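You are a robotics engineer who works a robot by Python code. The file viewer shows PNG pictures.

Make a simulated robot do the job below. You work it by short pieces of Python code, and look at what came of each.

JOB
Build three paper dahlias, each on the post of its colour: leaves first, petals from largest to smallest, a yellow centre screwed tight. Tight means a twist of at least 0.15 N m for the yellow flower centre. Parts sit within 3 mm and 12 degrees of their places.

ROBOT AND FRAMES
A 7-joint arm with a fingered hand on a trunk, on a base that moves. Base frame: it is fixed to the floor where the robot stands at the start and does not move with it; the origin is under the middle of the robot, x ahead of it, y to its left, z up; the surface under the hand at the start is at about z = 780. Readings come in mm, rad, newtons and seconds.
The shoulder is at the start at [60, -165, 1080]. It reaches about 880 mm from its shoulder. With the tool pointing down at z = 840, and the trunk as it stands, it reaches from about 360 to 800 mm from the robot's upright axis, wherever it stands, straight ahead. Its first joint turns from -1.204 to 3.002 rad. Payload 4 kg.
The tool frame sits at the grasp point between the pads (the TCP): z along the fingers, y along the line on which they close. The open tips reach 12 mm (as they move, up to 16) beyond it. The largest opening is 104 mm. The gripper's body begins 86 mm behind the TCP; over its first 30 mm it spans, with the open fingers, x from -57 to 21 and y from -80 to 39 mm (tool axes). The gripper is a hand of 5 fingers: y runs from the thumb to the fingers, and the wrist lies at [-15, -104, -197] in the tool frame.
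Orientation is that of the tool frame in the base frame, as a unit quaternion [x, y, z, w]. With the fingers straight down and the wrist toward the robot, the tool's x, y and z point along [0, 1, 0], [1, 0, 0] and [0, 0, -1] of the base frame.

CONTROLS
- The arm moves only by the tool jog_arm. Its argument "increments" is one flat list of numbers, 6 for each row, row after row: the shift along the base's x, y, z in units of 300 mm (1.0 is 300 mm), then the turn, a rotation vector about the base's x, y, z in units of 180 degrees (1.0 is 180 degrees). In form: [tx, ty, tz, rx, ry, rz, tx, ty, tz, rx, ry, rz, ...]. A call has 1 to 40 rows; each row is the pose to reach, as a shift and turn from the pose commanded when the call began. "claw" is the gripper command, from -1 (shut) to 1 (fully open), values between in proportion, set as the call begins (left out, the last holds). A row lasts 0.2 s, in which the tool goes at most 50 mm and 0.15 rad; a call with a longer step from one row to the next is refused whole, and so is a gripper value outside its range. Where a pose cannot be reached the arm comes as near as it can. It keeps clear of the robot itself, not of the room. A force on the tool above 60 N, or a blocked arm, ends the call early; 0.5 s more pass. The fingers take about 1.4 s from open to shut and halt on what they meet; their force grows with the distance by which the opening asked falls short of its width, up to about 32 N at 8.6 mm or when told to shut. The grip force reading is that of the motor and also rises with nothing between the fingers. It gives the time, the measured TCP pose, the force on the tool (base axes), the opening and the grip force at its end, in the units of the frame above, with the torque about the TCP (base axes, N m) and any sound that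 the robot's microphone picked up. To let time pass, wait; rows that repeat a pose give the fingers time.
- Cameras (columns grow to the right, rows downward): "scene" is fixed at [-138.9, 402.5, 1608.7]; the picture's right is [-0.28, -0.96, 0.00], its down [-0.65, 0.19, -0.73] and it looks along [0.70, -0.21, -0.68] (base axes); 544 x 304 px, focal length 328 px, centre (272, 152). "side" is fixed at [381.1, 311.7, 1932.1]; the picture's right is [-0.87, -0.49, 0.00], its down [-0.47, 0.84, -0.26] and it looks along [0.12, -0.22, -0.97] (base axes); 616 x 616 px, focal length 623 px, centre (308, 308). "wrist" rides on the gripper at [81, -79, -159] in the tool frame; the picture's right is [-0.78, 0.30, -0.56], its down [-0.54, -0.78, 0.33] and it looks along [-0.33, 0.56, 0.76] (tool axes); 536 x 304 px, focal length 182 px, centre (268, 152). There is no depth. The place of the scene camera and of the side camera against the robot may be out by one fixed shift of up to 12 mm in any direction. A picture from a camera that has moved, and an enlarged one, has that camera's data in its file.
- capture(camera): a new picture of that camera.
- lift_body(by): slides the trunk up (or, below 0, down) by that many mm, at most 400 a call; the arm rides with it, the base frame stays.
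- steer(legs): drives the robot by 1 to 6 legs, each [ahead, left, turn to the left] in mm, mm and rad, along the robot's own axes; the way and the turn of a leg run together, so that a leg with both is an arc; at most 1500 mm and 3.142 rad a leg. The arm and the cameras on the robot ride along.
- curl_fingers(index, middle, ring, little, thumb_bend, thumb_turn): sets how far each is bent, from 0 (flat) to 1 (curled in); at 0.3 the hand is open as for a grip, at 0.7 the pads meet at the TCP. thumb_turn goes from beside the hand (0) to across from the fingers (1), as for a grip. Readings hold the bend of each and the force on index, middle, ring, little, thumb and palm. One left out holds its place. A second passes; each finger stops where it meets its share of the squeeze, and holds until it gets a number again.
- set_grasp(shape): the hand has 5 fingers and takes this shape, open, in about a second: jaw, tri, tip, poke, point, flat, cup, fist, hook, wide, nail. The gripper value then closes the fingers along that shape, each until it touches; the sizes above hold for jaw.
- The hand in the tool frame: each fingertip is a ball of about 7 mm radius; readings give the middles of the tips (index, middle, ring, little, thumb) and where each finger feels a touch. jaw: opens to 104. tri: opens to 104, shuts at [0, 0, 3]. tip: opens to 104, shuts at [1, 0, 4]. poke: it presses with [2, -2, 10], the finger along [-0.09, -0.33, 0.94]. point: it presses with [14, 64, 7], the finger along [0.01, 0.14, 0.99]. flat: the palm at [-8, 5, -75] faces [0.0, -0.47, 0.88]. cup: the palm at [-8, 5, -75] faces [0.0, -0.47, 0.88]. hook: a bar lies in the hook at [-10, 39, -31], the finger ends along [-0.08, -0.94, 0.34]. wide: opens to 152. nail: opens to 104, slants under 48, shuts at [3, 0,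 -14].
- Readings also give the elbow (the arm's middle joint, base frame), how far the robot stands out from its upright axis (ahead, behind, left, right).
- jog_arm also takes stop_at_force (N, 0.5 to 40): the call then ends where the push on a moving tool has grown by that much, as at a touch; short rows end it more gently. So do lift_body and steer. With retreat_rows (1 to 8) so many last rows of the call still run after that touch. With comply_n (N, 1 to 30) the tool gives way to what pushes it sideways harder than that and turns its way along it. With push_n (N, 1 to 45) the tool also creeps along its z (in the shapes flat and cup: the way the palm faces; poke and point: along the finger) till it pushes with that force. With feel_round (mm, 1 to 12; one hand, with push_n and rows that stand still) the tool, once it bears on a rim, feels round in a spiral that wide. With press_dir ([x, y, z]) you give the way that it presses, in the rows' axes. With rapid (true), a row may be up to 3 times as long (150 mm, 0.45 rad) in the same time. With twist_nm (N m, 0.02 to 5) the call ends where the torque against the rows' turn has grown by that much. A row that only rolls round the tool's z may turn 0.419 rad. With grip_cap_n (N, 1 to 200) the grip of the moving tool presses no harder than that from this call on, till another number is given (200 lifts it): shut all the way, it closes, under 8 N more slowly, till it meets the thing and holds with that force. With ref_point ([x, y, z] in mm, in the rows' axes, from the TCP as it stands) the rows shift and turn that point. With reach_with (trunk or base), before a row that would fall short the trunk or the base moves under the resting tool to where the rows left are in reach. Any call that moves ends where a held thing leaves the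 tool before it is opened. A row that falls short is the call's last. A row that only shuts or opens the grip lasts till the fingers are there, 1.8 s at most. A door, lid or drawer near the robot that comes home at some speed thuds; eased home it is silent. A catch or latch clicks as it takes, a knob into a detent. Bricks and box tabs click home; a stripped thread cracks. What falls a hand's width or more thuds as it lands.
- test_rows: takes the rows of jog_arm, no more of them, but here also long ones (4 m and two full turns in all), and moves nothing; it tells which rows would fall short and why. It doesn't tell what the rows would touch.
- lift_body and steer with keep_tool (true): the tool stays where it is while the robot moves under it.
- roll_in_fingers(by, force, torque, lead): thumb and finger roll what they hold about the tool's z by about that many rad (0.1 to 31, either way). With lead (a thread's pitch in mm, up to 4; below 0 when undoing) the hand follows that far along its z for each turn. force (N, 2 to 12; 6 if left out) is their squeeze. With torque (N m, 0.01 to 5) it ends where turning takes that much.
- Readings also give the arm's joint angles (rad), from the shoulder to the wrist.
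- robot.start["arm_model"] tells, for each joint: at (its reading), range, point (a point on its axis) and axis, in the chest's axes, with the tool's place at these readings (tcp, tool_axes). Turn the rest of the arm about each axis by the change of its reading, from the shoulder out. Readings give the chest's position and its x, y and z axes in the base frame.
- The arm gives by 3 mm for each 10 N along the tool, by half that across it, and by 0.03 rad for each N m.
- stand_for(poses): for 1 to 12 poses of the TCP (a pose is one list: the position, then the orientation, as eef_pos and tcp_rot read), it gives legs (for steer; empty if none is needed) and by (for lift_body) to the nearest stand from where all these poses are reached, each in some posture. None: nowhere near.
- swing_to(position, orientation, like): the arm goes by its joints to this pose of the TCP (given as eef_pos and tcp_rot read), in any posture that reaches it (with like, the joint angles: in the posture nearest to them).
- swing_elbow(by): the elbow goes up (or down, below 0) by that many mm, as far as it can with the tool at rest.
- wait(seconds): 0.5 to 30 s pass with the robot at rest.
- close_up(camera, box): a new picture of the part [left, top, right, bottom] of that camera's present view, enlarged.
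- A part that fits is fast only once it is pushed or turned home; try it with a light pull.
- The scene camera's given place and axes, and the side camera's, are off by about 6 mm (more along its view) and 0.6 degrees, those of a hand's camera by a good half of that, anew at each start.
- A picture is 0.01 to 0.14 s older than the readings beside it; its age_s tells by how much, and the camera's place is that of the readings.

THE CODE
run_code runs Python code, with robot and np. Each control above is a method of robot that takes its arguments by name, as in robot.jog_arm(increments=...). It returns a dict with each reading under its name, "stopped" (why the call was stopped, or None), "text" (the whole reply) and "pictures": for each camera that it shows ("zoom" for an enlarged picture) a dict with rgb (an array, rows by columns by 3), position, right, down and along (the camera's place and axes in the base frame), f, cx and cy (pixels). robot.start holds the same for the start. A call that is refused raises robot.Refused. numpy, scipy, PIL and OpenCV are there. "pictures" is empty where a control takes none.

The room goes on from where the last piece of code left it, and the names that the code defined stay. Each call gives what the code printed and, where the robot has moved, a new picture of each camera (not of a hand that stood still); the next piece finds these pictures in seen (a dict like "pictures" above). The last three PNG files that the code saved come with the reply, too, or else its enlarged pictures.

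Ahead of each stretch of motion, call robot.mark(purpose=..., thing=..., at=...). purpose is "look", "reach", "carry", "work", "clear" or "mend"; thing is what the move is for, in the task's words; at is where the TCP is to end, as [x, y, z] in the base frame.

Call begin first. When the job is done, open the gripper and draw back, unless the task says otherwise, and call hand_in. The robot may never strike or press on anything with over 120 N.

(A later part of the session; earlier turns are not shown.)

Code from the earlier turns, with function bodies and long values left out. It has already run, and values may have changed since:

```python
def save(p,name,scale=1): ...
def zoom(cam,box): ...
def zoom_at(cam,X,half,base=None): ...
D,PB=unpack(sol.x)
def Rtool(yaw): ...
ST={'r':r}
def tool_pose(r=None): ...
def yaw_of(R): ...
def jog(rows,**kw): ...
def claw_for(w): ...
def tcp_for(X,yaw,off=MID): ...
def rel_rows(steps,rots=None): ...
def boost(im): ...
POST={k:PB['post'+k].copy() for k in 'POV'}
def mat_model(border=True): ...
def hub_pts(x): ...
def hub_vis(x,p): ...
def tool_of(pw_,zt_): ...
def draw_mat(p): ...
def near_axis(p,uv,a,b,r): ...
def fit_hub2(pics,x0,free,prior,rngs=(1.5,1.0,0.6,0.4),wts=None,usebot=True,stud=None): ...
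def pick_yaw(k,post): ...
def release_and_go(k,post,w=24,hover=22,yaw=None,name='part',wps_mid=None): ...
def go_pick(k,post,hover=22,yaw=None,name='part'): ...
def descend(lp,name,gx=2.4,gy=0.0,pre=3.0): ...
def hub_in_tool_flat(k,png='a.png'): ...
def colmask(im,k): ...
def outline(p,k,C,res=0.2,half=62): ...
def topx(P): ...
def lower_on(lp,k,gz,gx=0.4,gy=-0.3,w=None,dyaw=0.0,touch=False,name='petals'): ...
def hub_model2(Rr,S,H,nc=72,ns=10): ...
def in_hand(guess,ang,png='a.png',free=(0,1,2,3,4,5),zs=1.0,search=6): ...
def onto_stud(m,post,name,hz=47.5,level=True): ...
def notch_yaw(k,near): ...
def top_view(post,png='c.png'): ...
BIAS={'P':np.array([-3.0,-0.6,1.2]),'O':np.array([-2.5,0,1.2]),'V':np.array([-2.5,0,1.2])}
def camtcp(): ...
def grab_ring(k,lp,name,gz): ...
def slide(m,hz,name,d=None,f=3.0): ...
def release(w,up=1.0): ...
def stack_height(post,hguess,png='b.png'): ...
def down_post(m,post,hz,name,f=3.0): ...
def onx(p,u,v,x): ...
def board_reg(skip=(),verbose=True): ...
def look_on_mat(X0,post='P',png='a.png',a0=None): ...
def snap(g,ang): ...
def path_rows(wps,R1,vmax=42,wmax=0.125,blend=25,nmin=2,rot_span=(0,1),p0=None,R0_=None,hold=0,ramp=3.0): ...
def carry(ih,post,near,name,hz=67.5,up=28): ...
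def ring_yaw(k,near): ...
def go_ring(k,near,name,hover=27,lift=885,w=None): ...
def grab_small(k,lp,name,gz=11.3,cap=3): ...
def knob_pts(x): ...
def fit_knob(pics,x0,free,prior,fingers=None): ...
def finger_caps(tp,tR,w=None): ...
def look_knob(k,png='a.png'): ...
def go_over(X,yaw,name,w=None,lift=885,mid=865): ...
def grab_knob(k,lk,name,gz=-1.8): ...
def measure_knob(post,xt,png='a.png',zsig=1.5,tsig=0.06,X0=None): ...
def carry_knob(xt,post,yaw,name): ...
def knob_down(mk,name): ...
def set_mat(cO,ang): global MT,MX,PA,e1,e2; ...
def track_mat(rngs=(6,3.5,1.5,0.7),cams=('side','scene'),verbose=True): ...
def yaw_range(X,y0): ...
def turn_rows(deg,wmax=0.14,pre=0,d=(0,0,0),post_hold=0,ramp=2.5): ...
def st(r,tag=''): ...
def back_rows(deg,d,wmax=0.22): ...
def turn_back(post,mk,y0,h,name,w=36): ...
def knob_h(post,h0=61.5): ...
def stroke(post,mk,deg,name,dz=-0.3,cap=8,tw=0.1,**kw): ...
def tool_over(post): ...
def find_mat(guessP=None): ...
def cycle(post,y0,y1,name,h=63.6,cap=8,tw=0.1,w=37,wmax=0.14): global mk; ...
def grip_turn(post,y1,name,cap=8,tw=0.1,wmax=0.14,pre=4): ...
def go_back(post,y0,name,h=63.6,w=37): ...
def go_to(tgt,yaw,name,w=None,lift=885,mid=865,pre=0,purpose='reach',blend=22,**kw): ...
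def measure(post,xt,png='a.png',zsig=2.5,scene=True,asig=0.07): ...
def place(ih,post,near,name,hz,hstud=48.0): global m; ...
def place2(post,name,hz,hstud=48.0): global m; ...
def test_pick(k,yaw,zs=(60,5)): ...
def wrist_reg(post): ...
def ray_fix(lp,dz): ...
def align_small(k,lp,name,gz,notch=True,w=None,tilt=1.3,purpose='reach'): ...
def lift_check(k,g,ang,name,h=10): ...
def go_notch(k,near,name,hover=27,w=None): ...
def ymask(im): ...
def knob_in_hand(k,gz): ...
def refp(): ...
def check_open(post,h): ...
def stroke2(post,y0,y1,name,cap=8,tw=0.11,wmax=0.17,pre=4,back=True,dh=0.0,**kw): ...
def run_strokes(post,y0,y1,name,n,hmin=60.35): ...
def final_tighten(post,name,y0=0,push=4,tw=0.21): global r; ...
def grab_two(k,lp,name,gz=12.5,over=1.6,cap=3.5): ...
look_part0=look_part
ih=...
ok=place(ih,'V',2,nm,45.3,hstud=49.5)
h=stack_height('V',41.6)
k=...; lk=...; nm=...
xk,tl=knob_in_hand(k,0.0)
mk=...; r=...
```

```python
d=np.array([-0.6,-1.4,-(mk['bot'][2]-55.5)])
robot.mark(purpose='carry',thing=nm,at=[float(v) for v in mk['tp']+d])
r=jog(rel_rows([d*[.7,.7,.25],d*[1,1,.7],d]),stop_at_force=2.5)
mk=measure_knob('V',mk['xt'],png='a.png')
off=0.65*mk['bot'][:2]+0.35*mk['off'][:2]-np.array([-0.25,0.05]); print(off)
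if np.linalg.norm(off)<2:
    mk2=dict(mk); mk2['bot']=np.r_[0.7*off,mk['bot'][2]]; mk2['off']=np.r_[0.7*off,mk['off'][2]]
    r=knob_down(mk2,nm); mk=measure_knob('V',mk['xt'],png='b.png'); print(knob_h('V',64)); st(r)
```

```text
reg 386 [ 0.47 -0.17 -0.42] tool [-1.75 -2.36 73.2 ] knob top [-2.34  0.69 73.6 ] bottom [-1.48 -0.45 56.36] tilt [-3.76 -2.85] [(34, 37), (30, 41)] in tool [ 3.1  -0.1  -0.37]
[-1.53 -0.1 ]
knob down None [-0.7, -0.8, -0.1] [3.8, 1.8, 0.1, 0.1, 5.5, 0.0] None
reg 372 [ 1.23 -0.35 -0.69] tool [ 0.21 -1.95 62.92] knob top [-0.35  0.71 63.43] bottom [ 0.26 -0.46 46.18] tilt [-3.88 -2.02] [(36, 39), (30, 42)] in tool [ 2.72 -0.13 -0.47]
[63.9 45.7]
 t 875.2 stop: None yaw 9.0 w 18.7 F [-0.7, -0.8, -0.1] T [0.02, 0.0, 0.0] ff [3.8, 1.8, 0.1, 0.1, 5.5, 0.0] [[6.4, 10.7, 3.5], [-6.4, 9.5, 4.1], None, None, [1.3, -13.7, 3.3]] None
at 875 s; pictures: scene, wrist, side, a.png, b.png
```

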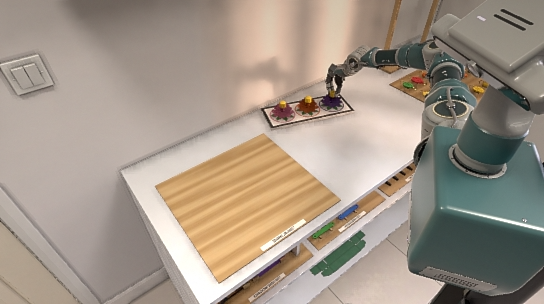

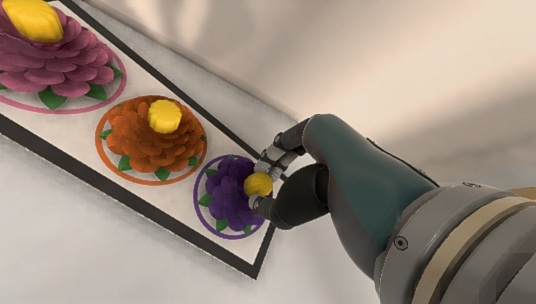

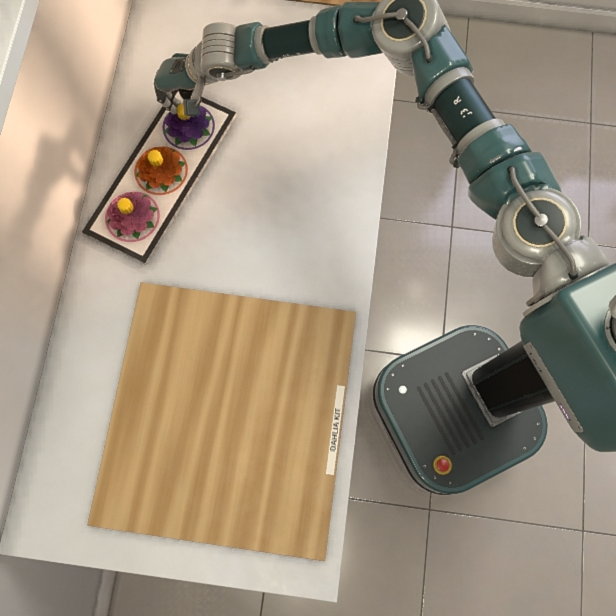

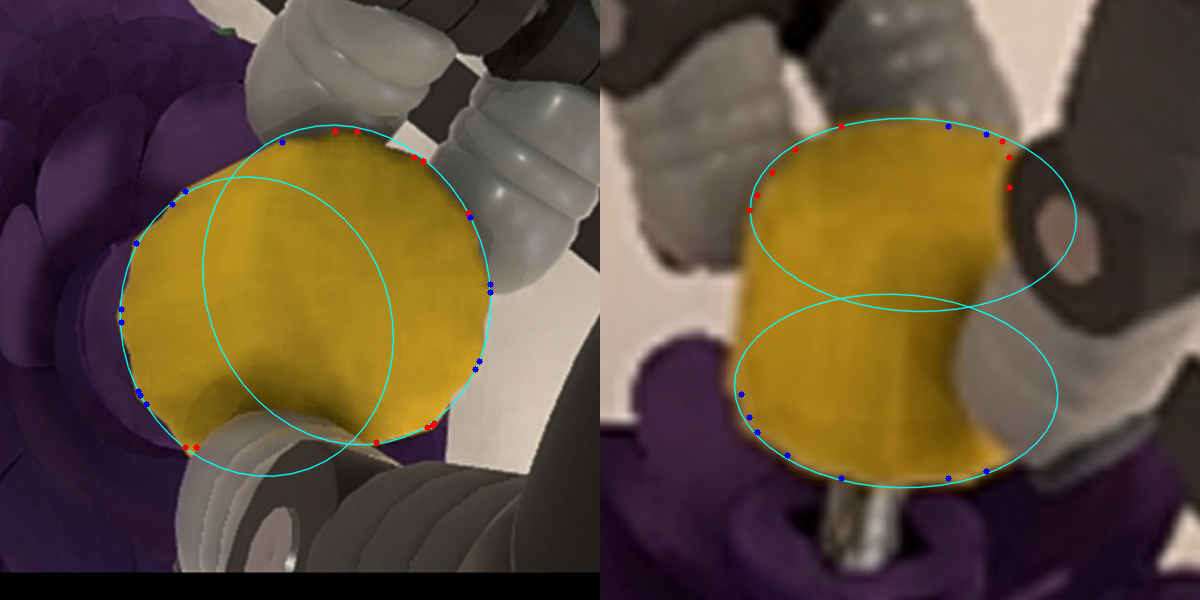

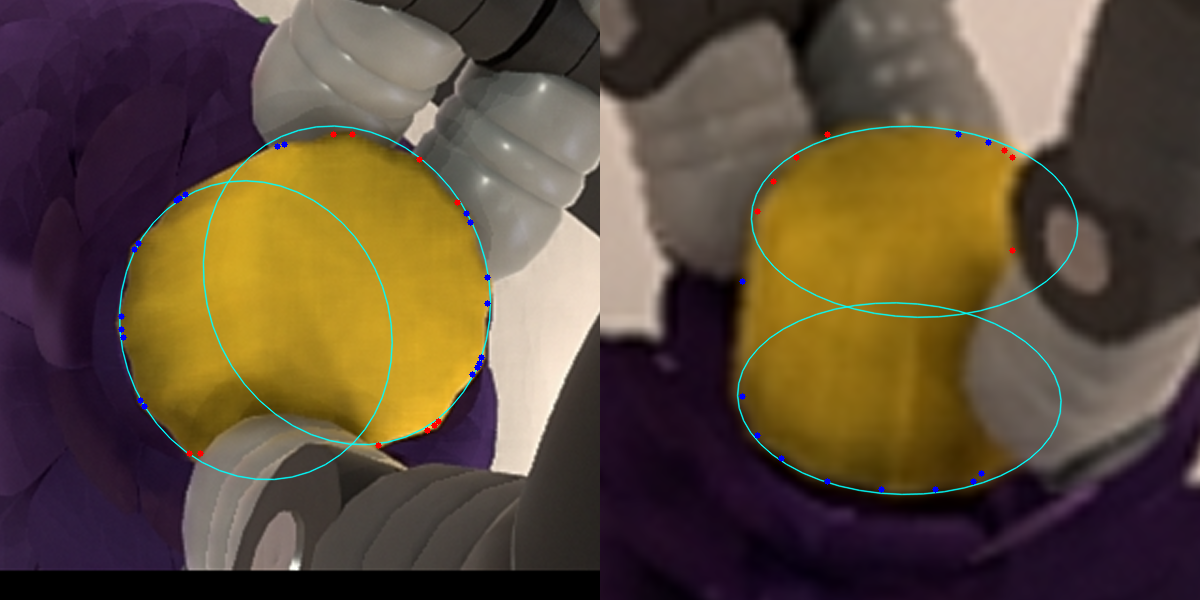

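```python
st(ST['r'],'now'); print(ST['r']['fingertips'])
mk=tool_over('V'); print(knob_h('V',63.5))
robot.capture(camera='wrist')
zs_=zoom_at('scene',POST['V']+[0,0,45],60); save(zs_['rgb'],'a.png')
save(robot.capture(camera='wrist')['pictures']['wrist']['rgb'],'b.png')
```

```text
now t 875.2 stop: None yaw 9.0 w 18.7 F [-0.7, -0.8, -0.1] T [0.02, 0.0, 0.0] ff [3.8, 1.8, 0.1, 0.1, 5.5, 0.0] [[6.4, 10.7, 3.5], [-6.4, 9.5, 4.1], None, None, [1.3, -13.7, 3.3]] None
[[7.5, 15.5, 4.5], [-8.1, 13.8, 3.2], [-24.4, -4.1, -65.1], [-37.3, -5.3, -70.1], [0.6, -18.5, 2.9]]
  tool [ 0.25 -1.71 63.23] 374
[63.8 45.7]
at 875 s; pictures: a.png, b.png
```

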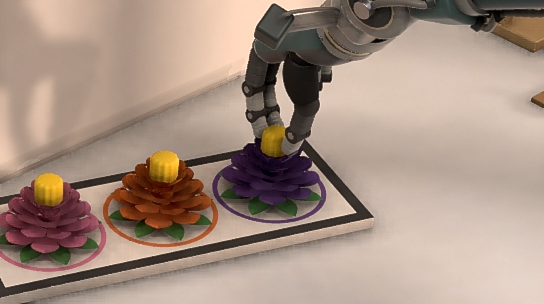

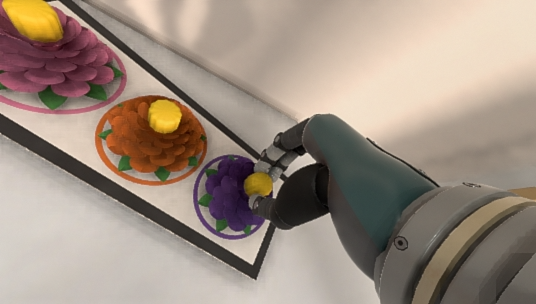

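```python
SC=dict(fwd=np.array([-0.5,-0.6,0.]),drift=np.zeros(3),err=np.zeros(3),h=63.6,kh=63.5)
rp=POST['V']-mk['tp']; rp[2]=0; print(rp)
R=np.array(turn_rows(-84-9,pre=2,d=[-0.5,-0.6,-0.3],wmax=0.14)).reshape(-1,6); R[:,2]+=-0.4/300
print(robot.test_rows(increments=[float(v) for v in R.ravel()])['text'])
robot.mark(purpose='work',thing=nm,at=[float(v) for v in POST['V']+[0,0,63]])
r=jog([float(v) for v in R.ravel()],claw=-1,grip_cap_n=8,twist_nm=0.11,ref_point=[float(v) for v in rp]); st(r,'stroke1')
track_mat(); mk=tool_over('V'); print(knob_h('V',63.5))
zs_=zoom_at('scene',POST['V']+[0,0,45],40); save(zs_['rgb'],'a.png')
```

```text
[-0.25  1.71  0.  ]
every row is in reach
fingertips at the last pose, as now bent (base frame): [[927.0, -191.0, 852.0], [911.0, -191.0, 852.0], [892.0, -175.0, 921.0], [880.0, -175.0, 926.0], [916.0, -157.0, 853.0]]
stroke1 t 879.5 stop: None yaw -83.8 w 18.0 F [-1.2, 1.4, -0.4] T [-0.01, 0.02, 0.02] ff [5.2, 2.4, 0.0, 0.1, 7.1, 0.1] [[7.8, 10.6, 3.2], [-4.2, 9.4, 3.7], None, None, [1.7, -12.8, 2.9]] None
mat 946 1226 angle 2.73 shift from start: P [24.46  6.65] O [3.97 3.74] V [-16.47   0.87]
  tool [-3.34  0.08 62.32] 227
[63.7 45.2]
at 880 s; pictures: scene, wrist, side, a.png
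```

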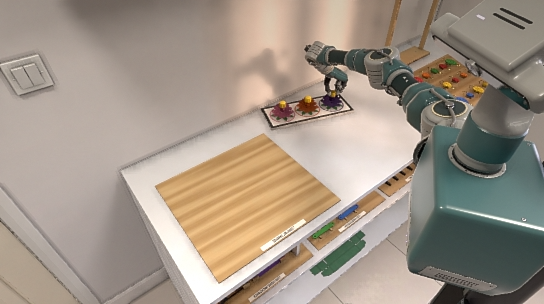

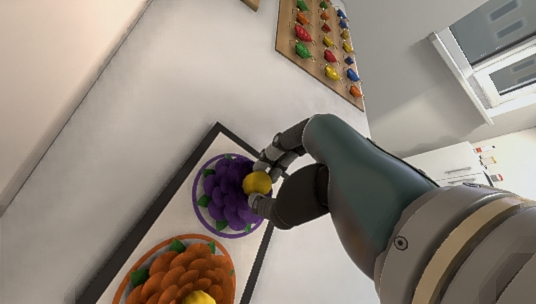

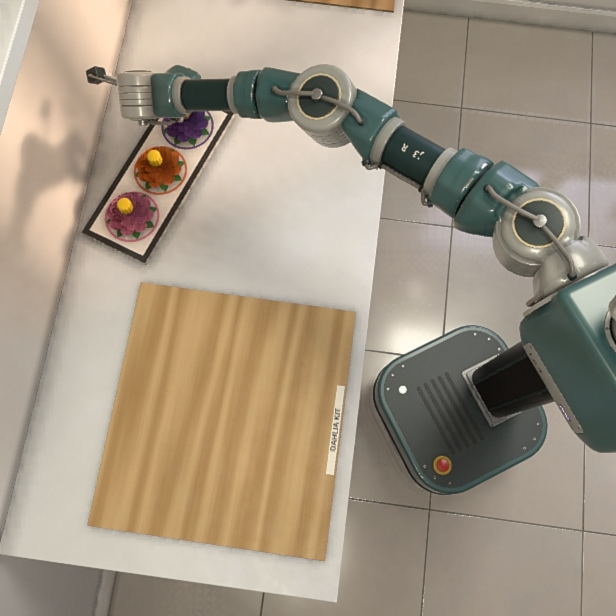

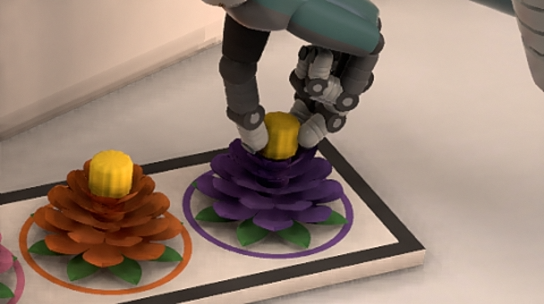

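```python
rpt=Rtool(np.radians(9)).inv().apply(rp); rp2=tool_pose()[1].apply(rpt); rp2[2]=0
r=jog(back_rows(9-yaw_of(tool_pose()[1]),np.array([0.8,2.6,1.1]),wmax=0.26),claw=claw_for(38),ref_point=[float(v) for v in rp2]); st(r,'back')
ok=check_open('V',63.6); print(ok)
zs_=zoom_at('scene',POST['V']+[0,0,45],40); save(zs_['rgb'],'a.png')
```

```text
back t 883.2 stop: None yaw 8.9 w 37.4 F [0.1, -0.4, 0.0] T [-0.01, 0.0, -0.01] ff [0.0, 0.1, 0.0, 0.1, 0.0, 0.1] None None
  open: err [-1.66 -2.06  0.99] knob [63.7 45.1] mat step [ 0.18 -0.06] off [4.07 3.67] 2.8
True
at 883 s; pictures: scene, wrist, side, a.png
```

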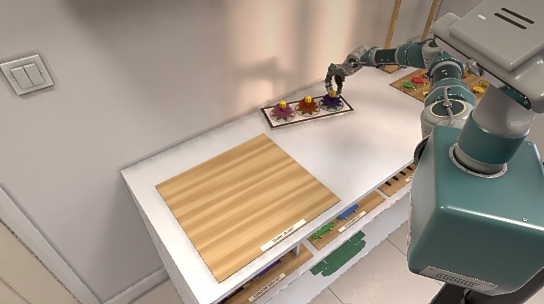

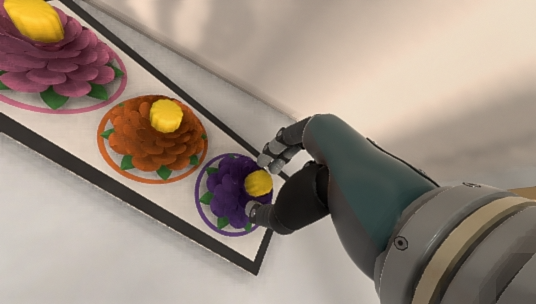

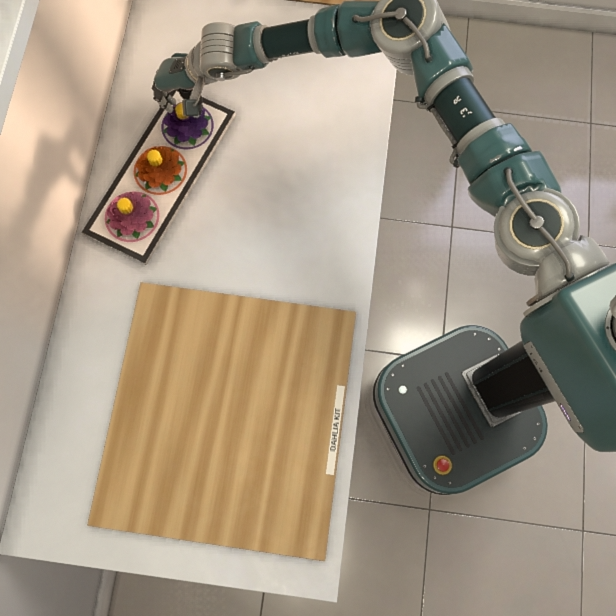

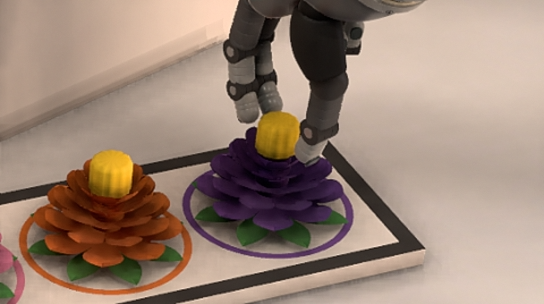

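```python
print(run_strokes('V',9,-84,nm,3,hmin=60.15))
zs_=zoom_at('scene',POST['V']+[0,0,45],40); save(zs_['rgb'],'a.png')
```

```text
t 887.0 yaw -84 w 20.9 ff [4.3, 3.4, 0.1, 0.0, 6.9, 0.0] touch z [4.1, 3.4, 1.3] F [-0.9, -0.4, 0.5] T [-0.02, 0.04, -0.01] None None
  open: err [-0.84 -0.29 -0.39] knob [63.3 44.6] mat step [1.36 1.34] off [5.   4.99] 3.0
t 895.9 yaw -84 w 20.7 ff [4.8, 3.2, 0.0, 0.1, 7.3, 0.1] touch z [4.5, 3.6, 2.3] F [0.8, 0.6, 1.7] T [0.0, -0.01, 0.0] None None
  open: err [ 0.95 -0.28  0.69] knob [63.2 44.5] mat step [-1.54 -0.6 ] off [4.13 4.43] 2.6
t 905.1 yaw -84 w 19.1 ff [3.8, 3.8, 0.0, 0.1, 7.5, 0.0] touch z [4.2, 3.8, 2.9] F [0.0, 0.9, -0.1] T [-0.01, 0.01, 0.02] None None
  open: err [-0.89 -2.31 -1.53] knob [63.  44.3] mat step [0.65 2.06] off [4.66 6.48] 2.7
CHECK 347
check
at 910 s; pictures: scene, wrist, side, a.png
```

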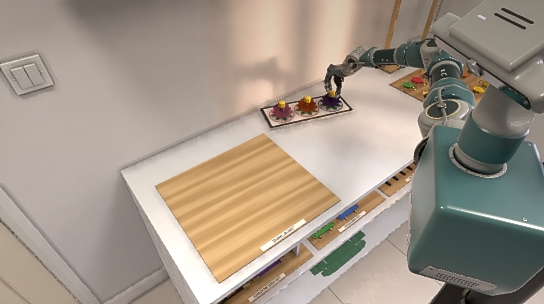

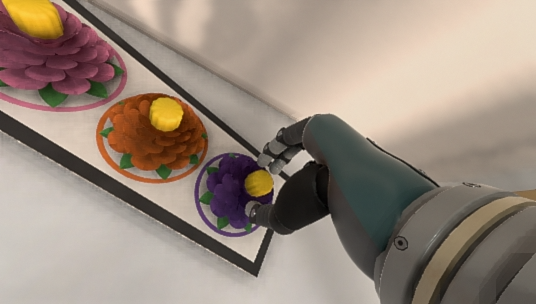

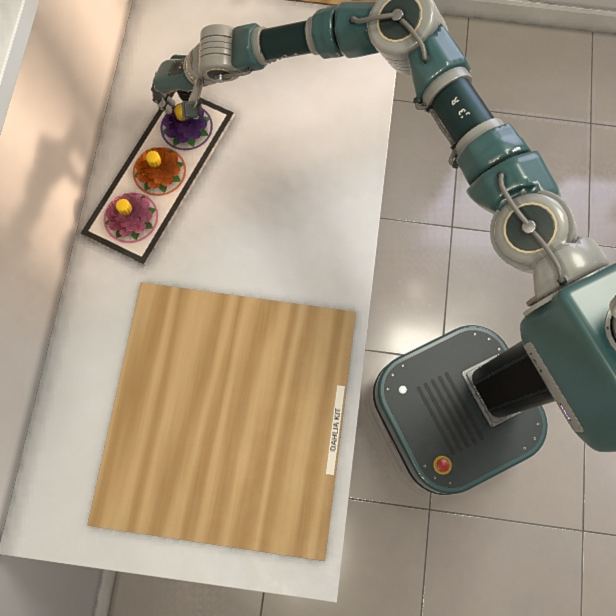

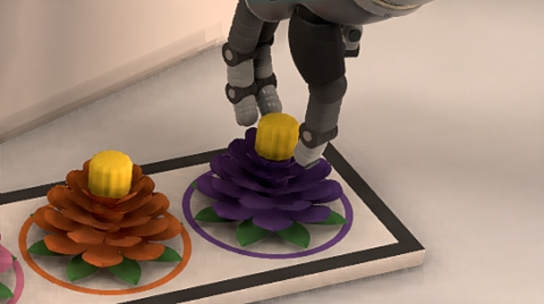

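```python
print(run_strokes('V',9,-84,nm,4,hmin=60.15))
zs_=zoom_at('scene',POST['V']+[0,0,45],40); save(zs_['rgb'],'a.png')
```

```text
t 913.4 yaw -84 w 16.7 ff [4.8, 3.0, 0.0, 0.1, 7.2, 0.1] touch z [4.2, 6.5, 2.7] F [-0.6, -0.3, 0.2] T [0.01, 0.07, -0.01] None None
  open: err [-0.92 -2.89  0.62] knob [62.6 44.2] mat step [1.13 2.06] off [5.5  8.52] 2.9
t 921.0 yaw -84 w 17.5 ff [3.8, 4.1, 0.0, 0.0, 7.9, 0.0] touch z [4.1, 3.8, 2.5] F [-0.1, 1.7, 2.3] T [-0.04, -0.03, 0.06] None None
  open: err [-2.24  1.82 -0.64] knob [62.4 44. ] mat step [ 1.21 -0.99] off [6.33 7.51] 3.1
t 928.8 yaw -84 w 19.8 ff [4.1, 3.7, 0.1, 0.0, 8.0, 0.1] touch z [3.6, 5.6, 3.4] F [0.2, 2.0, 0.9] T [-0.01, -0.02, 0.01] None None
  open: err [0.49 0.46 0.16] knob [62.2 44. ] mat step [-0.15 -0.12] off [6.28 7.4 ] 3.0
t 938.4 yaw -84 w 21.9 ff [2.5, 2.4, 0.1, 0.0, 4.4, 0.1] touch z [3.8, 4.5, 2.9] F [0.1, 0.7, -0.3] T [-0.03, 0.0, 0.0] None None
  open: err [0.9  1.55 0.78] knob [61.9 44. ] mat step [-1.48 -1.05] off [5.47 6.38] 2.7
go on
at 943 s; pictures: scene, wrist, side, a.png
```

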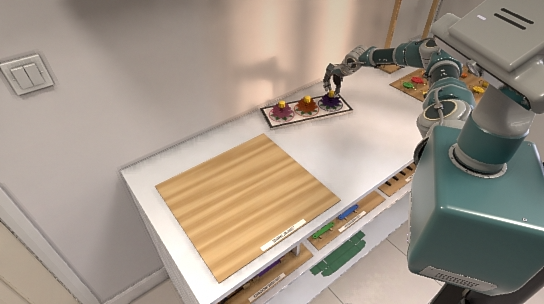

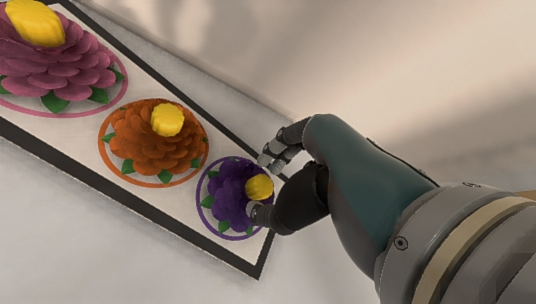

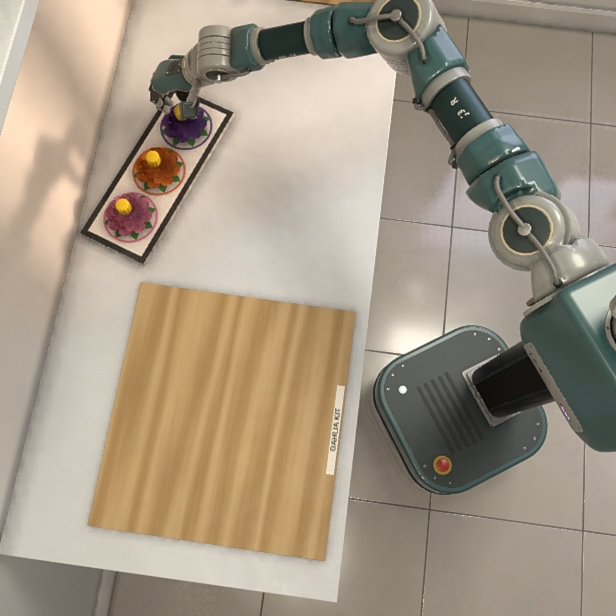

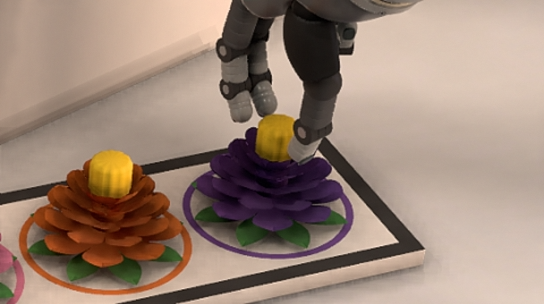

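```python
print(run_strokes('V',9,-84,nm,4,hmin=60.15))
zs_=zoom_at('scene',POST['V']+[0,0,45],40); save(zs_['rgb'],'a.png')
```

```text
t 947.1 yaw -84 w 19.2 ff [3.9, 2.3, 0.0, 0.1, 6.3, 0.0] touch z [4.5, 4.0, 3.3] F [0.0, 1.0, 1.6] T [0.01, -0.01, 0.05] None None
  open: err [-1.76 -2.57 -0.64] knob [61.8 43.8] mat step [1.12 1.19] off [6.23 7.55] 2.8
t 954.9 yaw -84 w 19.5 ff [4.3, 2.4, 0.1, 0.0, 7.0, 0.0] touch z [3.8, 3.4, 3.8] F [0.1, 1.1, 0.1] T [-0.02, 0.02, -0.01] None None
  open: err [-0.27  1.2   0.89] knob [61.5 43.7] mat step [ 0.57 -0.65] off [6.62 6.89] 2.9
t 963.7 yaw -83 w 19.5 ff [3.5, 3.7, 0.0, 0.1, 7.3, 0.1] touch z [4.0, 3.7, 2.8] F [0.8, 2.0, -0.4] T [-0.02, -0.02, 0.03] None None
  open: err [ 2.11 -1.59  0.96] knob [61.3 43.7] mat step [-2.78  0.25] off [5.21 7.2 ] 2.2
t 971.7 yaw -84 w 18.2 ff [2.8, 5.0, 0.0, 0.1, 7.3, 0.0] touch z [4.2, 4.7, 2.8] F [-2.3, -0.3, 2.4] T [-0.02, 0.03, 0.0] None None
  open: err [-0.75 -0.54 -0.8 ] knob [60.9 43.5] mat step [2.3  1.22] off [6.73 8.39] 2.6
go on
at 976 s; pictures: scene, wrist, side, a.png
```

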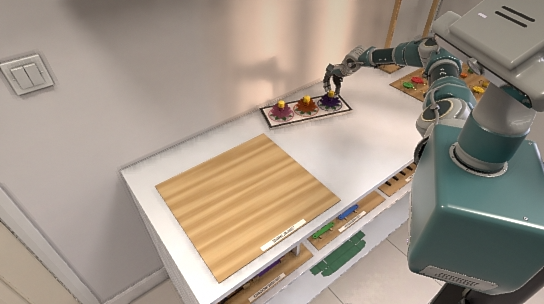

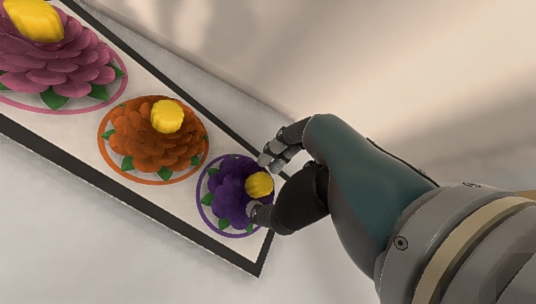

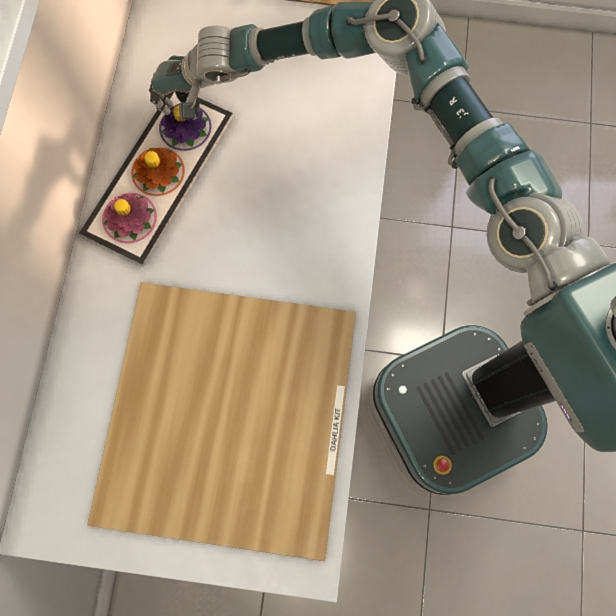

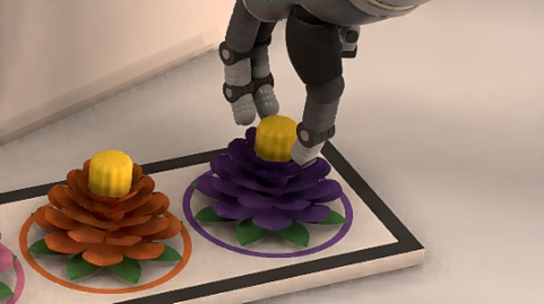

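```python
print(run_strokes('V',9,-84,nm,3,hmin=60.25))
zs_=zoom_at('scene',POST['V']+[0,0,45],40); save(zs_['rgb'],'a.png')
```

```text
t 980.9 yaw -84 w 19.2 ff [3.3, 4.0, 0.0, 0.0, 7.2, 0.1] touch z [3.9, 3.5, 2.8] F [-0.5, -0.6, 1.6] T [-0.03, -0.02, 0.0] None None
  open: err [-0.44  0.33  0.7 ] knob [60.8 43.8] mat step [ 0.1  -0.01] off [6.83 8.38] 2.6
t 989.2 yaw -84 w 18.4 ff [3.0, 5.4, 0.0, 0.1, 7.8, 0.0] touch z [3.1, 5.2, 3.8] F [-0.7, -0.4, 1.9] T [0.0, 0.03, 0.05] None None
  open: err [-0.56  0.15 -0.24] knob [60.5 43.3] mat step [ 0.28 -0.27] off [7.03 8.1 ] 2.7
t 998.2 yaw -84 w 19.0 ff [2.7, 3.1, 0.0, 0.0, 5.7, 0.1] touch z [3.5, 4.1, 3.2] F [1.0, 0.6, 1.2] T [-0.02, -0.02, 0.02] None None
  open: err [-0.89  0.04 -0.4 ] knob [60.3 43.6] mat step [0.09 0.57] off [7.14 8.67] 2.7
go on
at 1003 s; pictures: scene, wrist, side, a.png
```

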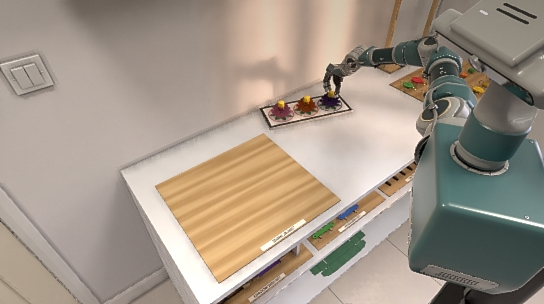

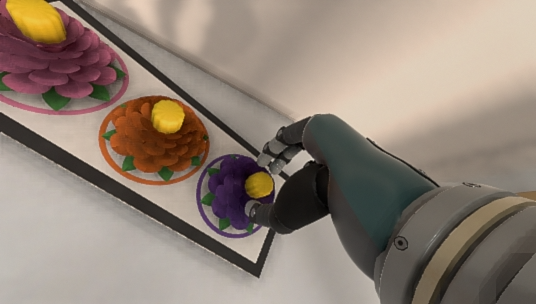

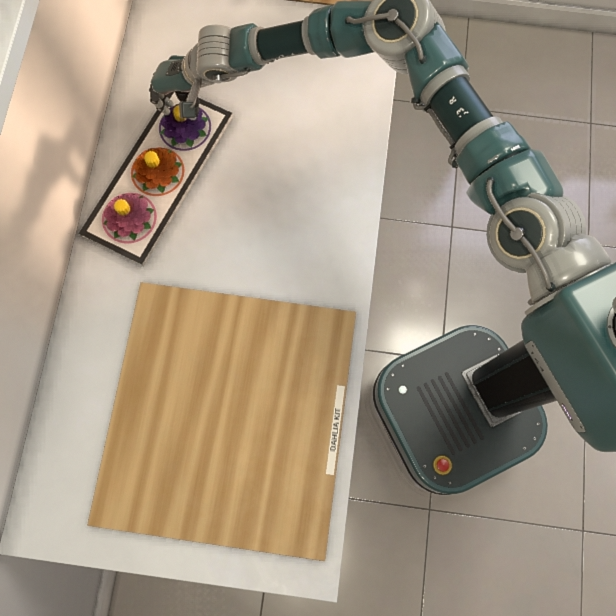

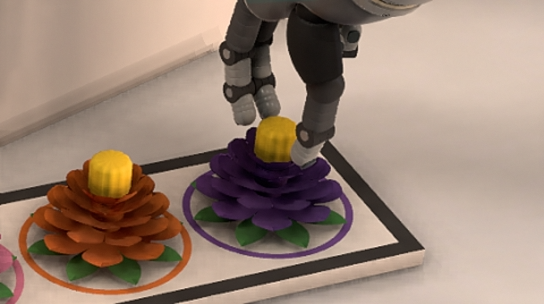

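```python
for i in range(2):
    ok=stroke2('V',9,-84,nm,cap=13,tw=0.11,wmax=0.12,pre=5)
    if not ok: print('stopped'); break
    if not check_open('V',63.1): break
    SC['fwd'][:2]=np.clip(SC['fwd'][:2]-0.35*SC['sh'][:2],-2.5,2.5)
track_mat(); print(knob_h('V',60))
zs_=zoom_at('scene',POST['V']+[0,0,45],40); save(zs_['rgb'],'a.png')
```

```text
t 1008.9 yaw -84 w 18.2 ff [7.4, 5.8, 0.1, 0.0, 11.4, 0.1] touch z [3.6, 4.3, 3.0] F [0.6, 0.3, -0.6] T [0.01, -0.01, 0.02] None None
  open: err [-2.22  1.2   0.1 ] knob [59.9 43.4] mat step [ 1.5  -1.64] off [8.24 7.01] 2.9
t 1018.7 yaw -72 w 19.3 ff [6.1, 6.1, 0.0, 0.0, 11.9, 0.0] touch z [3.2, 3.8, 3.5] F [-1.5, 1.2, 0.1] T [-0.02, 0.0, 0.08] stopped in row 19: the torque grew by the amount asked; the commanded pose is now the measured one None
stopped
mat 916 1233 angle 2.62 shift from start: P [28.84 11.01] O [8.13 8.09] V [-12.53   5.21]
[60.  43.1]
at 1019 s; pictures: scene, wrist, side, a.png
```

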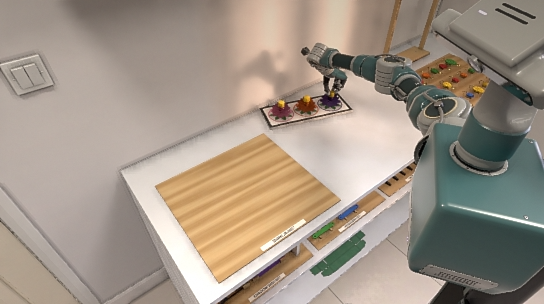

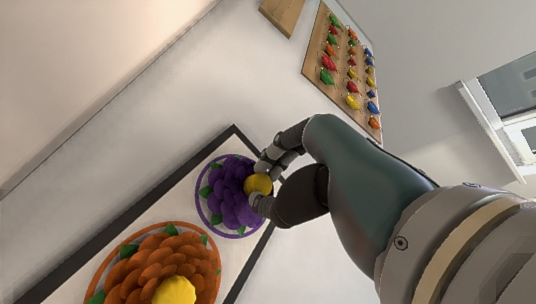

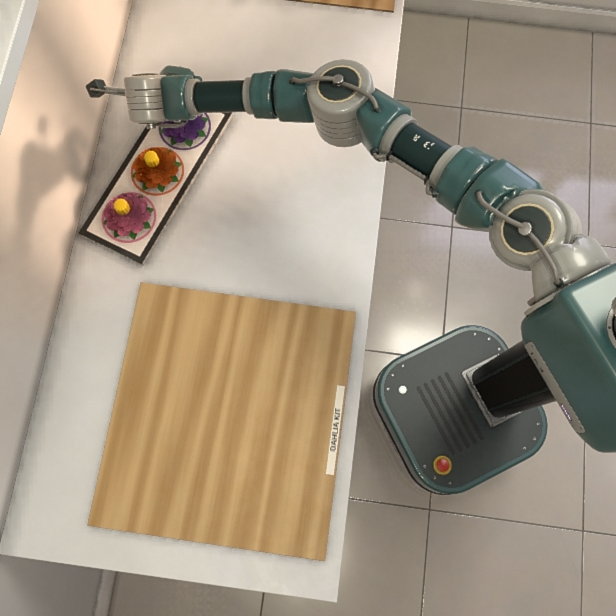

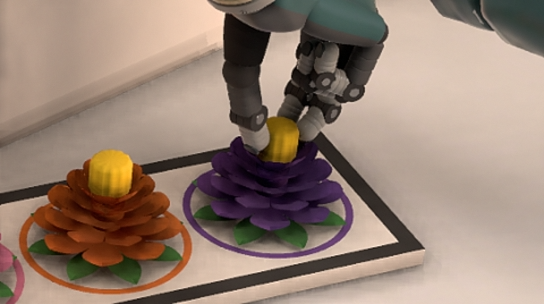

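```python
y0=0
d=-0.85*SC['fwd']+np.array([0.6,0.0,-0.2]); print(d)
tgt=tcp_for(POST['V']+[0,0,62.9],y0,[-0.2,0.5,0])
robot.mark(purpose='work',thing=nm,at=[float(v) for v in tgt])
r=jog(back_rows(y0-yaw_of(tool_pose()[1]),d),claw=claw_for(39),ref_point=refp()); st(r,'back')
track_mat(verbose=False); mk=tool_over('V'); e=mk['tp']-tcp_for(POST['V']+[0,0,62.7],y0,[-0.2,0.5,0]); print('err',e)
go=not (np.linalg.norm(e[:2])>3 or abs(e[2])>1.8)
if go:
    r=jog(rel_rows([-0.75*e]*10),claw=-1,grip_cap_n=22); st(r,'shut')
    tz=[t[2] for t in r['touch'] if t is not None]
    if len(tz)==3 and max(tz)<=7:
        r=jog(turn_rows(-62,wmax=0.075,ramp=1.0),twist_nm=0.21,push_n=4); st(r,'tighten'); print(r['fingertips'])
    else: print('CHECK grip')
track_mat(); print(knob_h('V',60))
zs_=zoom_at('scene',POST['V']+[0,0,45],40); save(zs_['rgb'],'a.png')
```

```text
[ 2.12  0.89 -0.2 ]
back t 1022.2 stop: None yaw -0.2 w 39.2 F [0.2, 0.3, -0.3] T [0.0, 0.0, 0.04] ff [0.1, 0.0, 0.0, 0.0, 0.0, 0.1] None None
  tool [-0.14 -0.06 63.63] 405
err [ 0.36 -0.26  0.93]
shut t 1025.2 stop: None yaw -0.2 w 15.4 F [-2.4, 1.2, 0.1] T [0.02, -0.02, 0.0] ff [9.5, 11.2, 0.0, 0.0, 20.7, 0.1] [[7.3, 10.8, 4.2], [-6.7, 11.7, 4.0], None, None, [0.5, -11.2, 2.9]] None
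tighten t 1029.5 stop: stopped in row 11: the held thing left the tool; the commanded pose is now the measured one yaw -41.8 w 6.5 F [1.6, 0.2, 0.2] T [0.03, 0.01, 0.0] ff [0.0, 1.1, 0.0, 0.0, 0.0, 0.1] [None, [-11.4, -8.0, -1.4], None, None, None] None
[[7.8, 9.8, 3.1], [-9.1, -1.2, -2.0], [-24.7, -4.4, -66.0], [-37.2, -4.7, -71.1], [5.2, 2.7, -0.9]]
mat 141 938 angle 1.0 shift from start: P [28.62 10.97] O [4.73 7.95] V [-19.1    4.97]
[56.  38.3]
at 1030 s; pictures: scene, wrist, side, a.png
```

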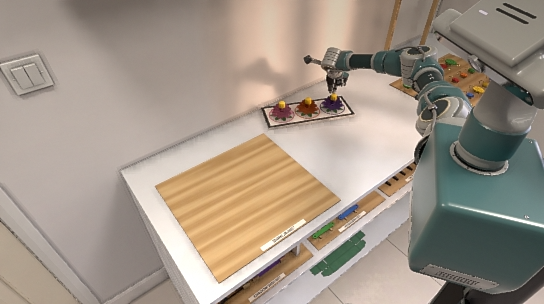

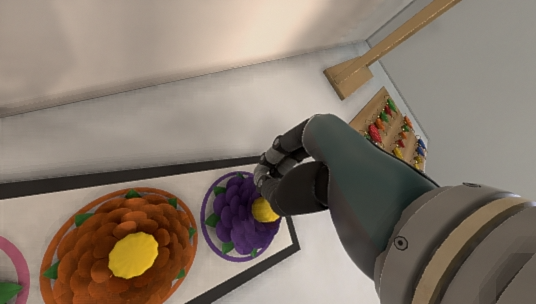

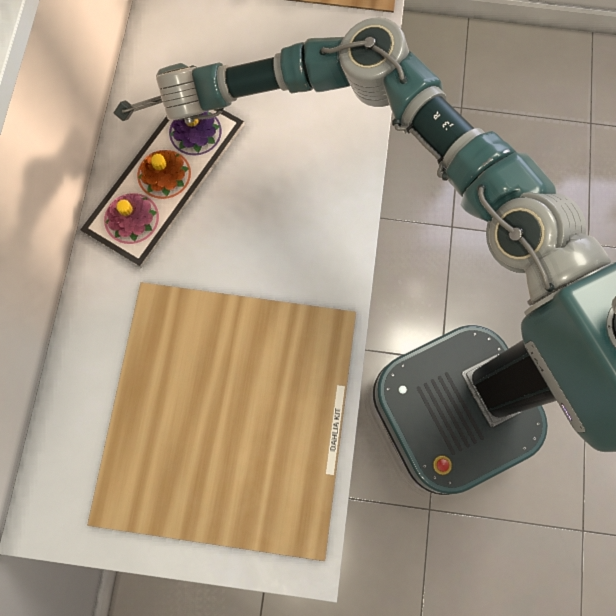

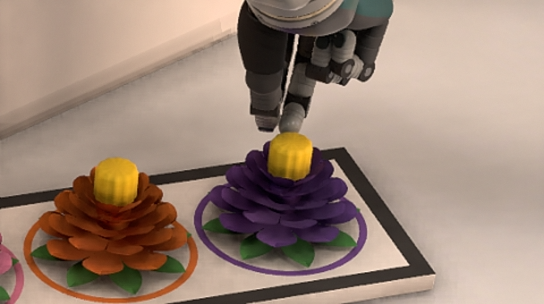

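```python
find_mat(POST['P']+[-2,0,0]); track_mat()
print(POST, knob_h('V',60), knob_h('O',60), knob_h('P',60))
mk=tool_over('V'); print((POST['V']+[0,0,59.7]-mk['tp'])@mk['tR'])
zs_=zoom_at('scene',POST['V']+[0,0,45],30); save(zs_['rgb'],'a.png')
z=zoom('side',[70,90,260,280]); save(z['rgb'],'b.png')
print(ST['r']['text'])
```

```text
mat 926 1249 angle -2.36 shift from start: P [23.22 10.19] O [-7.25  7.25] V [-37.67   4.35]
mat 922 1244 angle -2.36 shift from start: P [23.22 10.19] O [-7.25  7.25] V [-37.67   4.35]
{'P': array([911.87,  55.78, 791.07]), 'O': array([907.25, -56.39, 791.07]), 'V': array([ 902.62, -168.55,  791.07])} [59.9 42.9] [59.8 42.2] [59.7 42.2]
  tool [24.46  0.57 59.16] 327
[-16.69 -17.89  -0.51]
clock: 1029.5
eef_pos: [923.5, -169.5, 850.8]
tcp_rot: [0.913, 0.408, -0.001, 0.002]
contact_force: [1.6, 0.2, 0.2]
torque: [0.03, 0.01, 0.0]
width: 6.5
finger_force: 22.2
shape: tri
bend: [0.69, 0.74, 1.0, 1.0, 0.71, 1.0]
finger forces: [0.0, 1.1, 0.0, 0.0, 0.0, 0.1]
fingertips: [[7.8, 9.8, 3.1], [-9.1, -1.2, -2.0], [-24.7, -4.4, -66.0], [-37.2, -4.7, -71.1], [5.2, 2.7, -0.9]]
touch: [-, [-11.4, -8.0, -1.4], -, -, -]
joint angles: [0.737, 1.438, -1.047, 1.035, -2.189, 1.133, -1.63]
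elbow: [557.0, -241.6, 1152.1]
joints allow a turn about the tool's z of: [0.698, -0.873]
trunk travel left (down, up): [-685.0, 225.0]
robot x, y, heading: [82.4, -44.3, 0.965]
stands out: [423.0, 240.0, 240.0, 803.0]
chest position: [90.3, -48.3, 1188.8]
chest axes: [[0.5725, 0.8199, -0.0012], [-0.8199, 0.5725, 0.0051], [0.0049, -0.002, 1.0]]
stopped in row 11: the held thing left the tool; the commanded pose is now the measured one
at 1030 s; pictures: a.png, b.png
```

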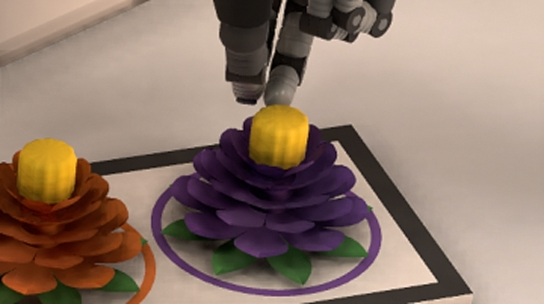

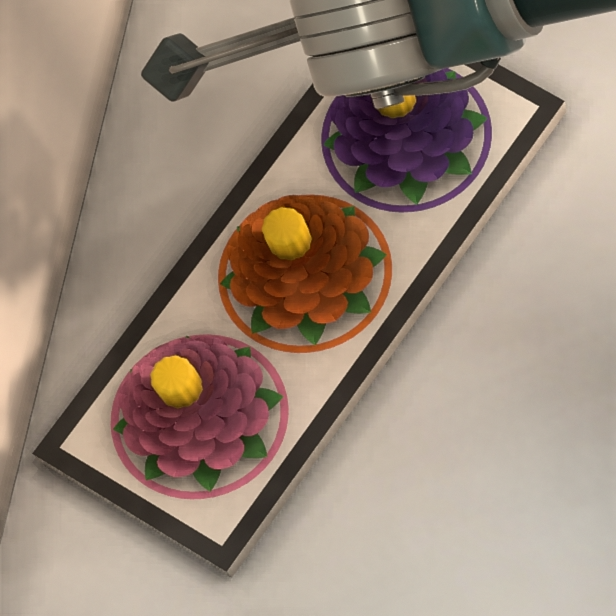

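```python
y0=-4
tgt=tcp_for(POST['V']+[0,0,63.6],y0,[-0.2,0.5,0]); d=tgt-mk['tp']; print(d)
dy=np.radians(y0-yaw_of(tool_pose()[1]))
S=np.array([[2,0,6],[2.5,0,14],[0.15*d[0],0.15*d[1],17],[0.45*d[0],0.45*d[1],18],[0.8*d[0],0.8*d[1],17.5],[d[0],d[1],15],[d[0],d[1],11],[d[0],d[1],7],d])
f=np.array([0,0.05,0.25,0.46,0.67,0.87,0.98,1,1])
rows=rel_rows(S,np.c_[0*f,0*f,dy*f]); print(robot.test_rows(increments=rows)['text'])
# reach of the later slide and turn
rows2=rel_rows([d+[32,0,0],d+[32,0,0]],[[0,0,dy+np.radians(8)],[0,0,dy-np.radians(40)]]); print(robot.test_rows(increments=rows2)['text'])
robot.mark(purpose='mend',thing=nm,at=[float(v) for v in tgt])
r=jog(rows,claw=claw_for(40)); st(r,'over')
track_mat(); mk=tool_over('V'); e=mk['tp']-tcp_for(POST['V']+[0,0,62.7],y0,[-0.2,0.5,0]); print('err',e)
zs_=zoom_at('scene',POST['V']+[0,0,45],30); save(zs_['rgb'],'a.png')
```

```text
[-24.95  -0.34   4.44]
every row is in reach
fingertips at the last pose, as now bent (base frame): [[911.0, -163.0, 854.0], [897.0, -179.0, 859.0], [893.0, -195.0, 923.0], [891.0, -207.0, 928.0], [902.0, -165.0, 859.0]]
every row is in reach
fingertips at the last pose, as now bent (base frame): [[945.0, -172.0, 854.0], [923.0, -175.0, 859.0], [911.0, -185.0, 923.0], [902.0, -193.0, 928.0], [937.0, -168.0, 859.0]]
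over t 1031.8 stop: None yaw -4.0 w 37.9 F [0.7, 0.3, -0.3] T [-0.04, 0.0, 0.02] ff [0.0, 0.0, 0.0, 0.0, 0.1, 0.0] None None
mat 940 1276 angle -2.66 shift from start: P [22.71 10.7 ] O [-8.34  7.78] V [-39.35   4.91]
  tool [ 0.7  -0.26 64.25] 399
err [ 1.18 -0.5   1.55]
at 1032 s; pictures: scene, wrist, side, a.png
```

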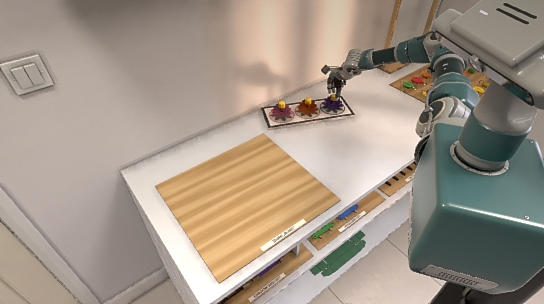

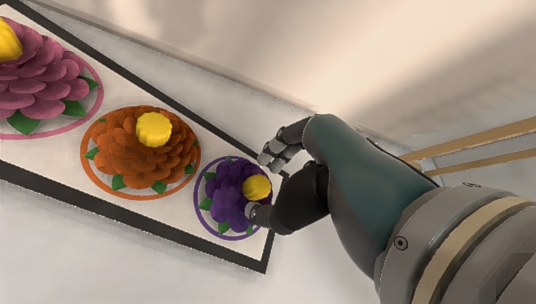

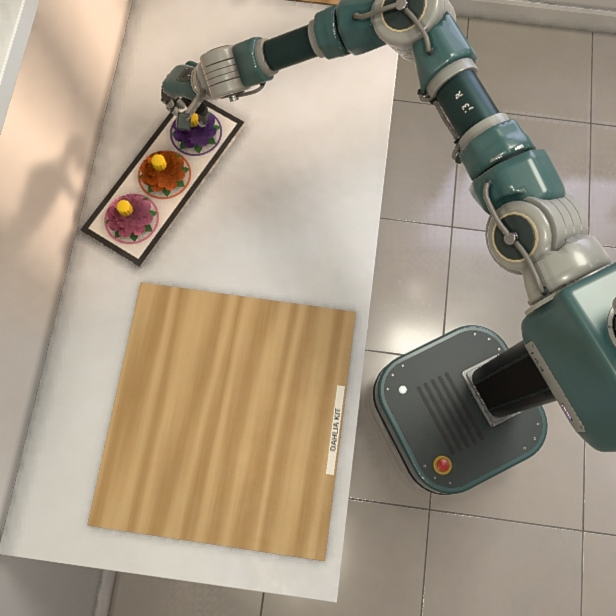

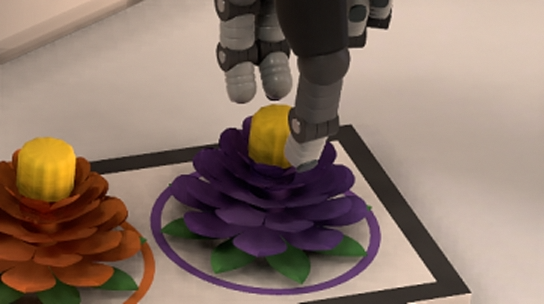

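```python
robot.mark(purpose='mend',thing='mat with the posts',at=[float(v) for v in POST['V']+[32,-3,62.7]])
R=np.array(turn_rows(8,wmax=0.02,pre=6,d=[32,-3,0])).reshape(-1,6); R[:,:3]+=-0.8*e/300
print(len(R))
r=jog([float(v) for v in R.ravel()],claw=-1,grip_cap_n=11); st(r,'slide'); print(r['fingertips'])
find_mat(POST['P']+[-3,-2,0]); track_mat(); mk=tool_over('V')
zs_=zoom_at('scene',POST['V']+[0,0,45],30); save(zs_['rgb'],'a.png')
```

```text
16
slide t 1035.5 stop: None yaw 4.1 w 15.1 F [-0.6, -0.3, 0.8] T [0.03, -0.04, 0.01] ff [5.2, 2.8, 0.0, 0.0, 8.8, 0.0] [[6.5, 9.6, 5.1], [-7.6, 10.5, 3.9], None, None, [-0.5, -14.2, 5.1]] None
[[8.9, 13.6, 4.7], [-8.9, 16.0, 4.1], [-25.0, -5.6, -65.8], [-36.8, -6.2, -71.0], [-0.3, -18.8, 3.2]]
mat 971 1258 angle 3.51 shift from start: P [30.71  7.48] O [11.73  4.65] V [-7.2   1.86]
mat 972 1262 angle 3.51 shift from start: P [30.71  7.48] O [11.73  4.65] V [-7.2   1.86]
  tool [ 0.14  0.05 63.01] 386
at 1035 s; pictures: scene, wrist, side, a.png
```

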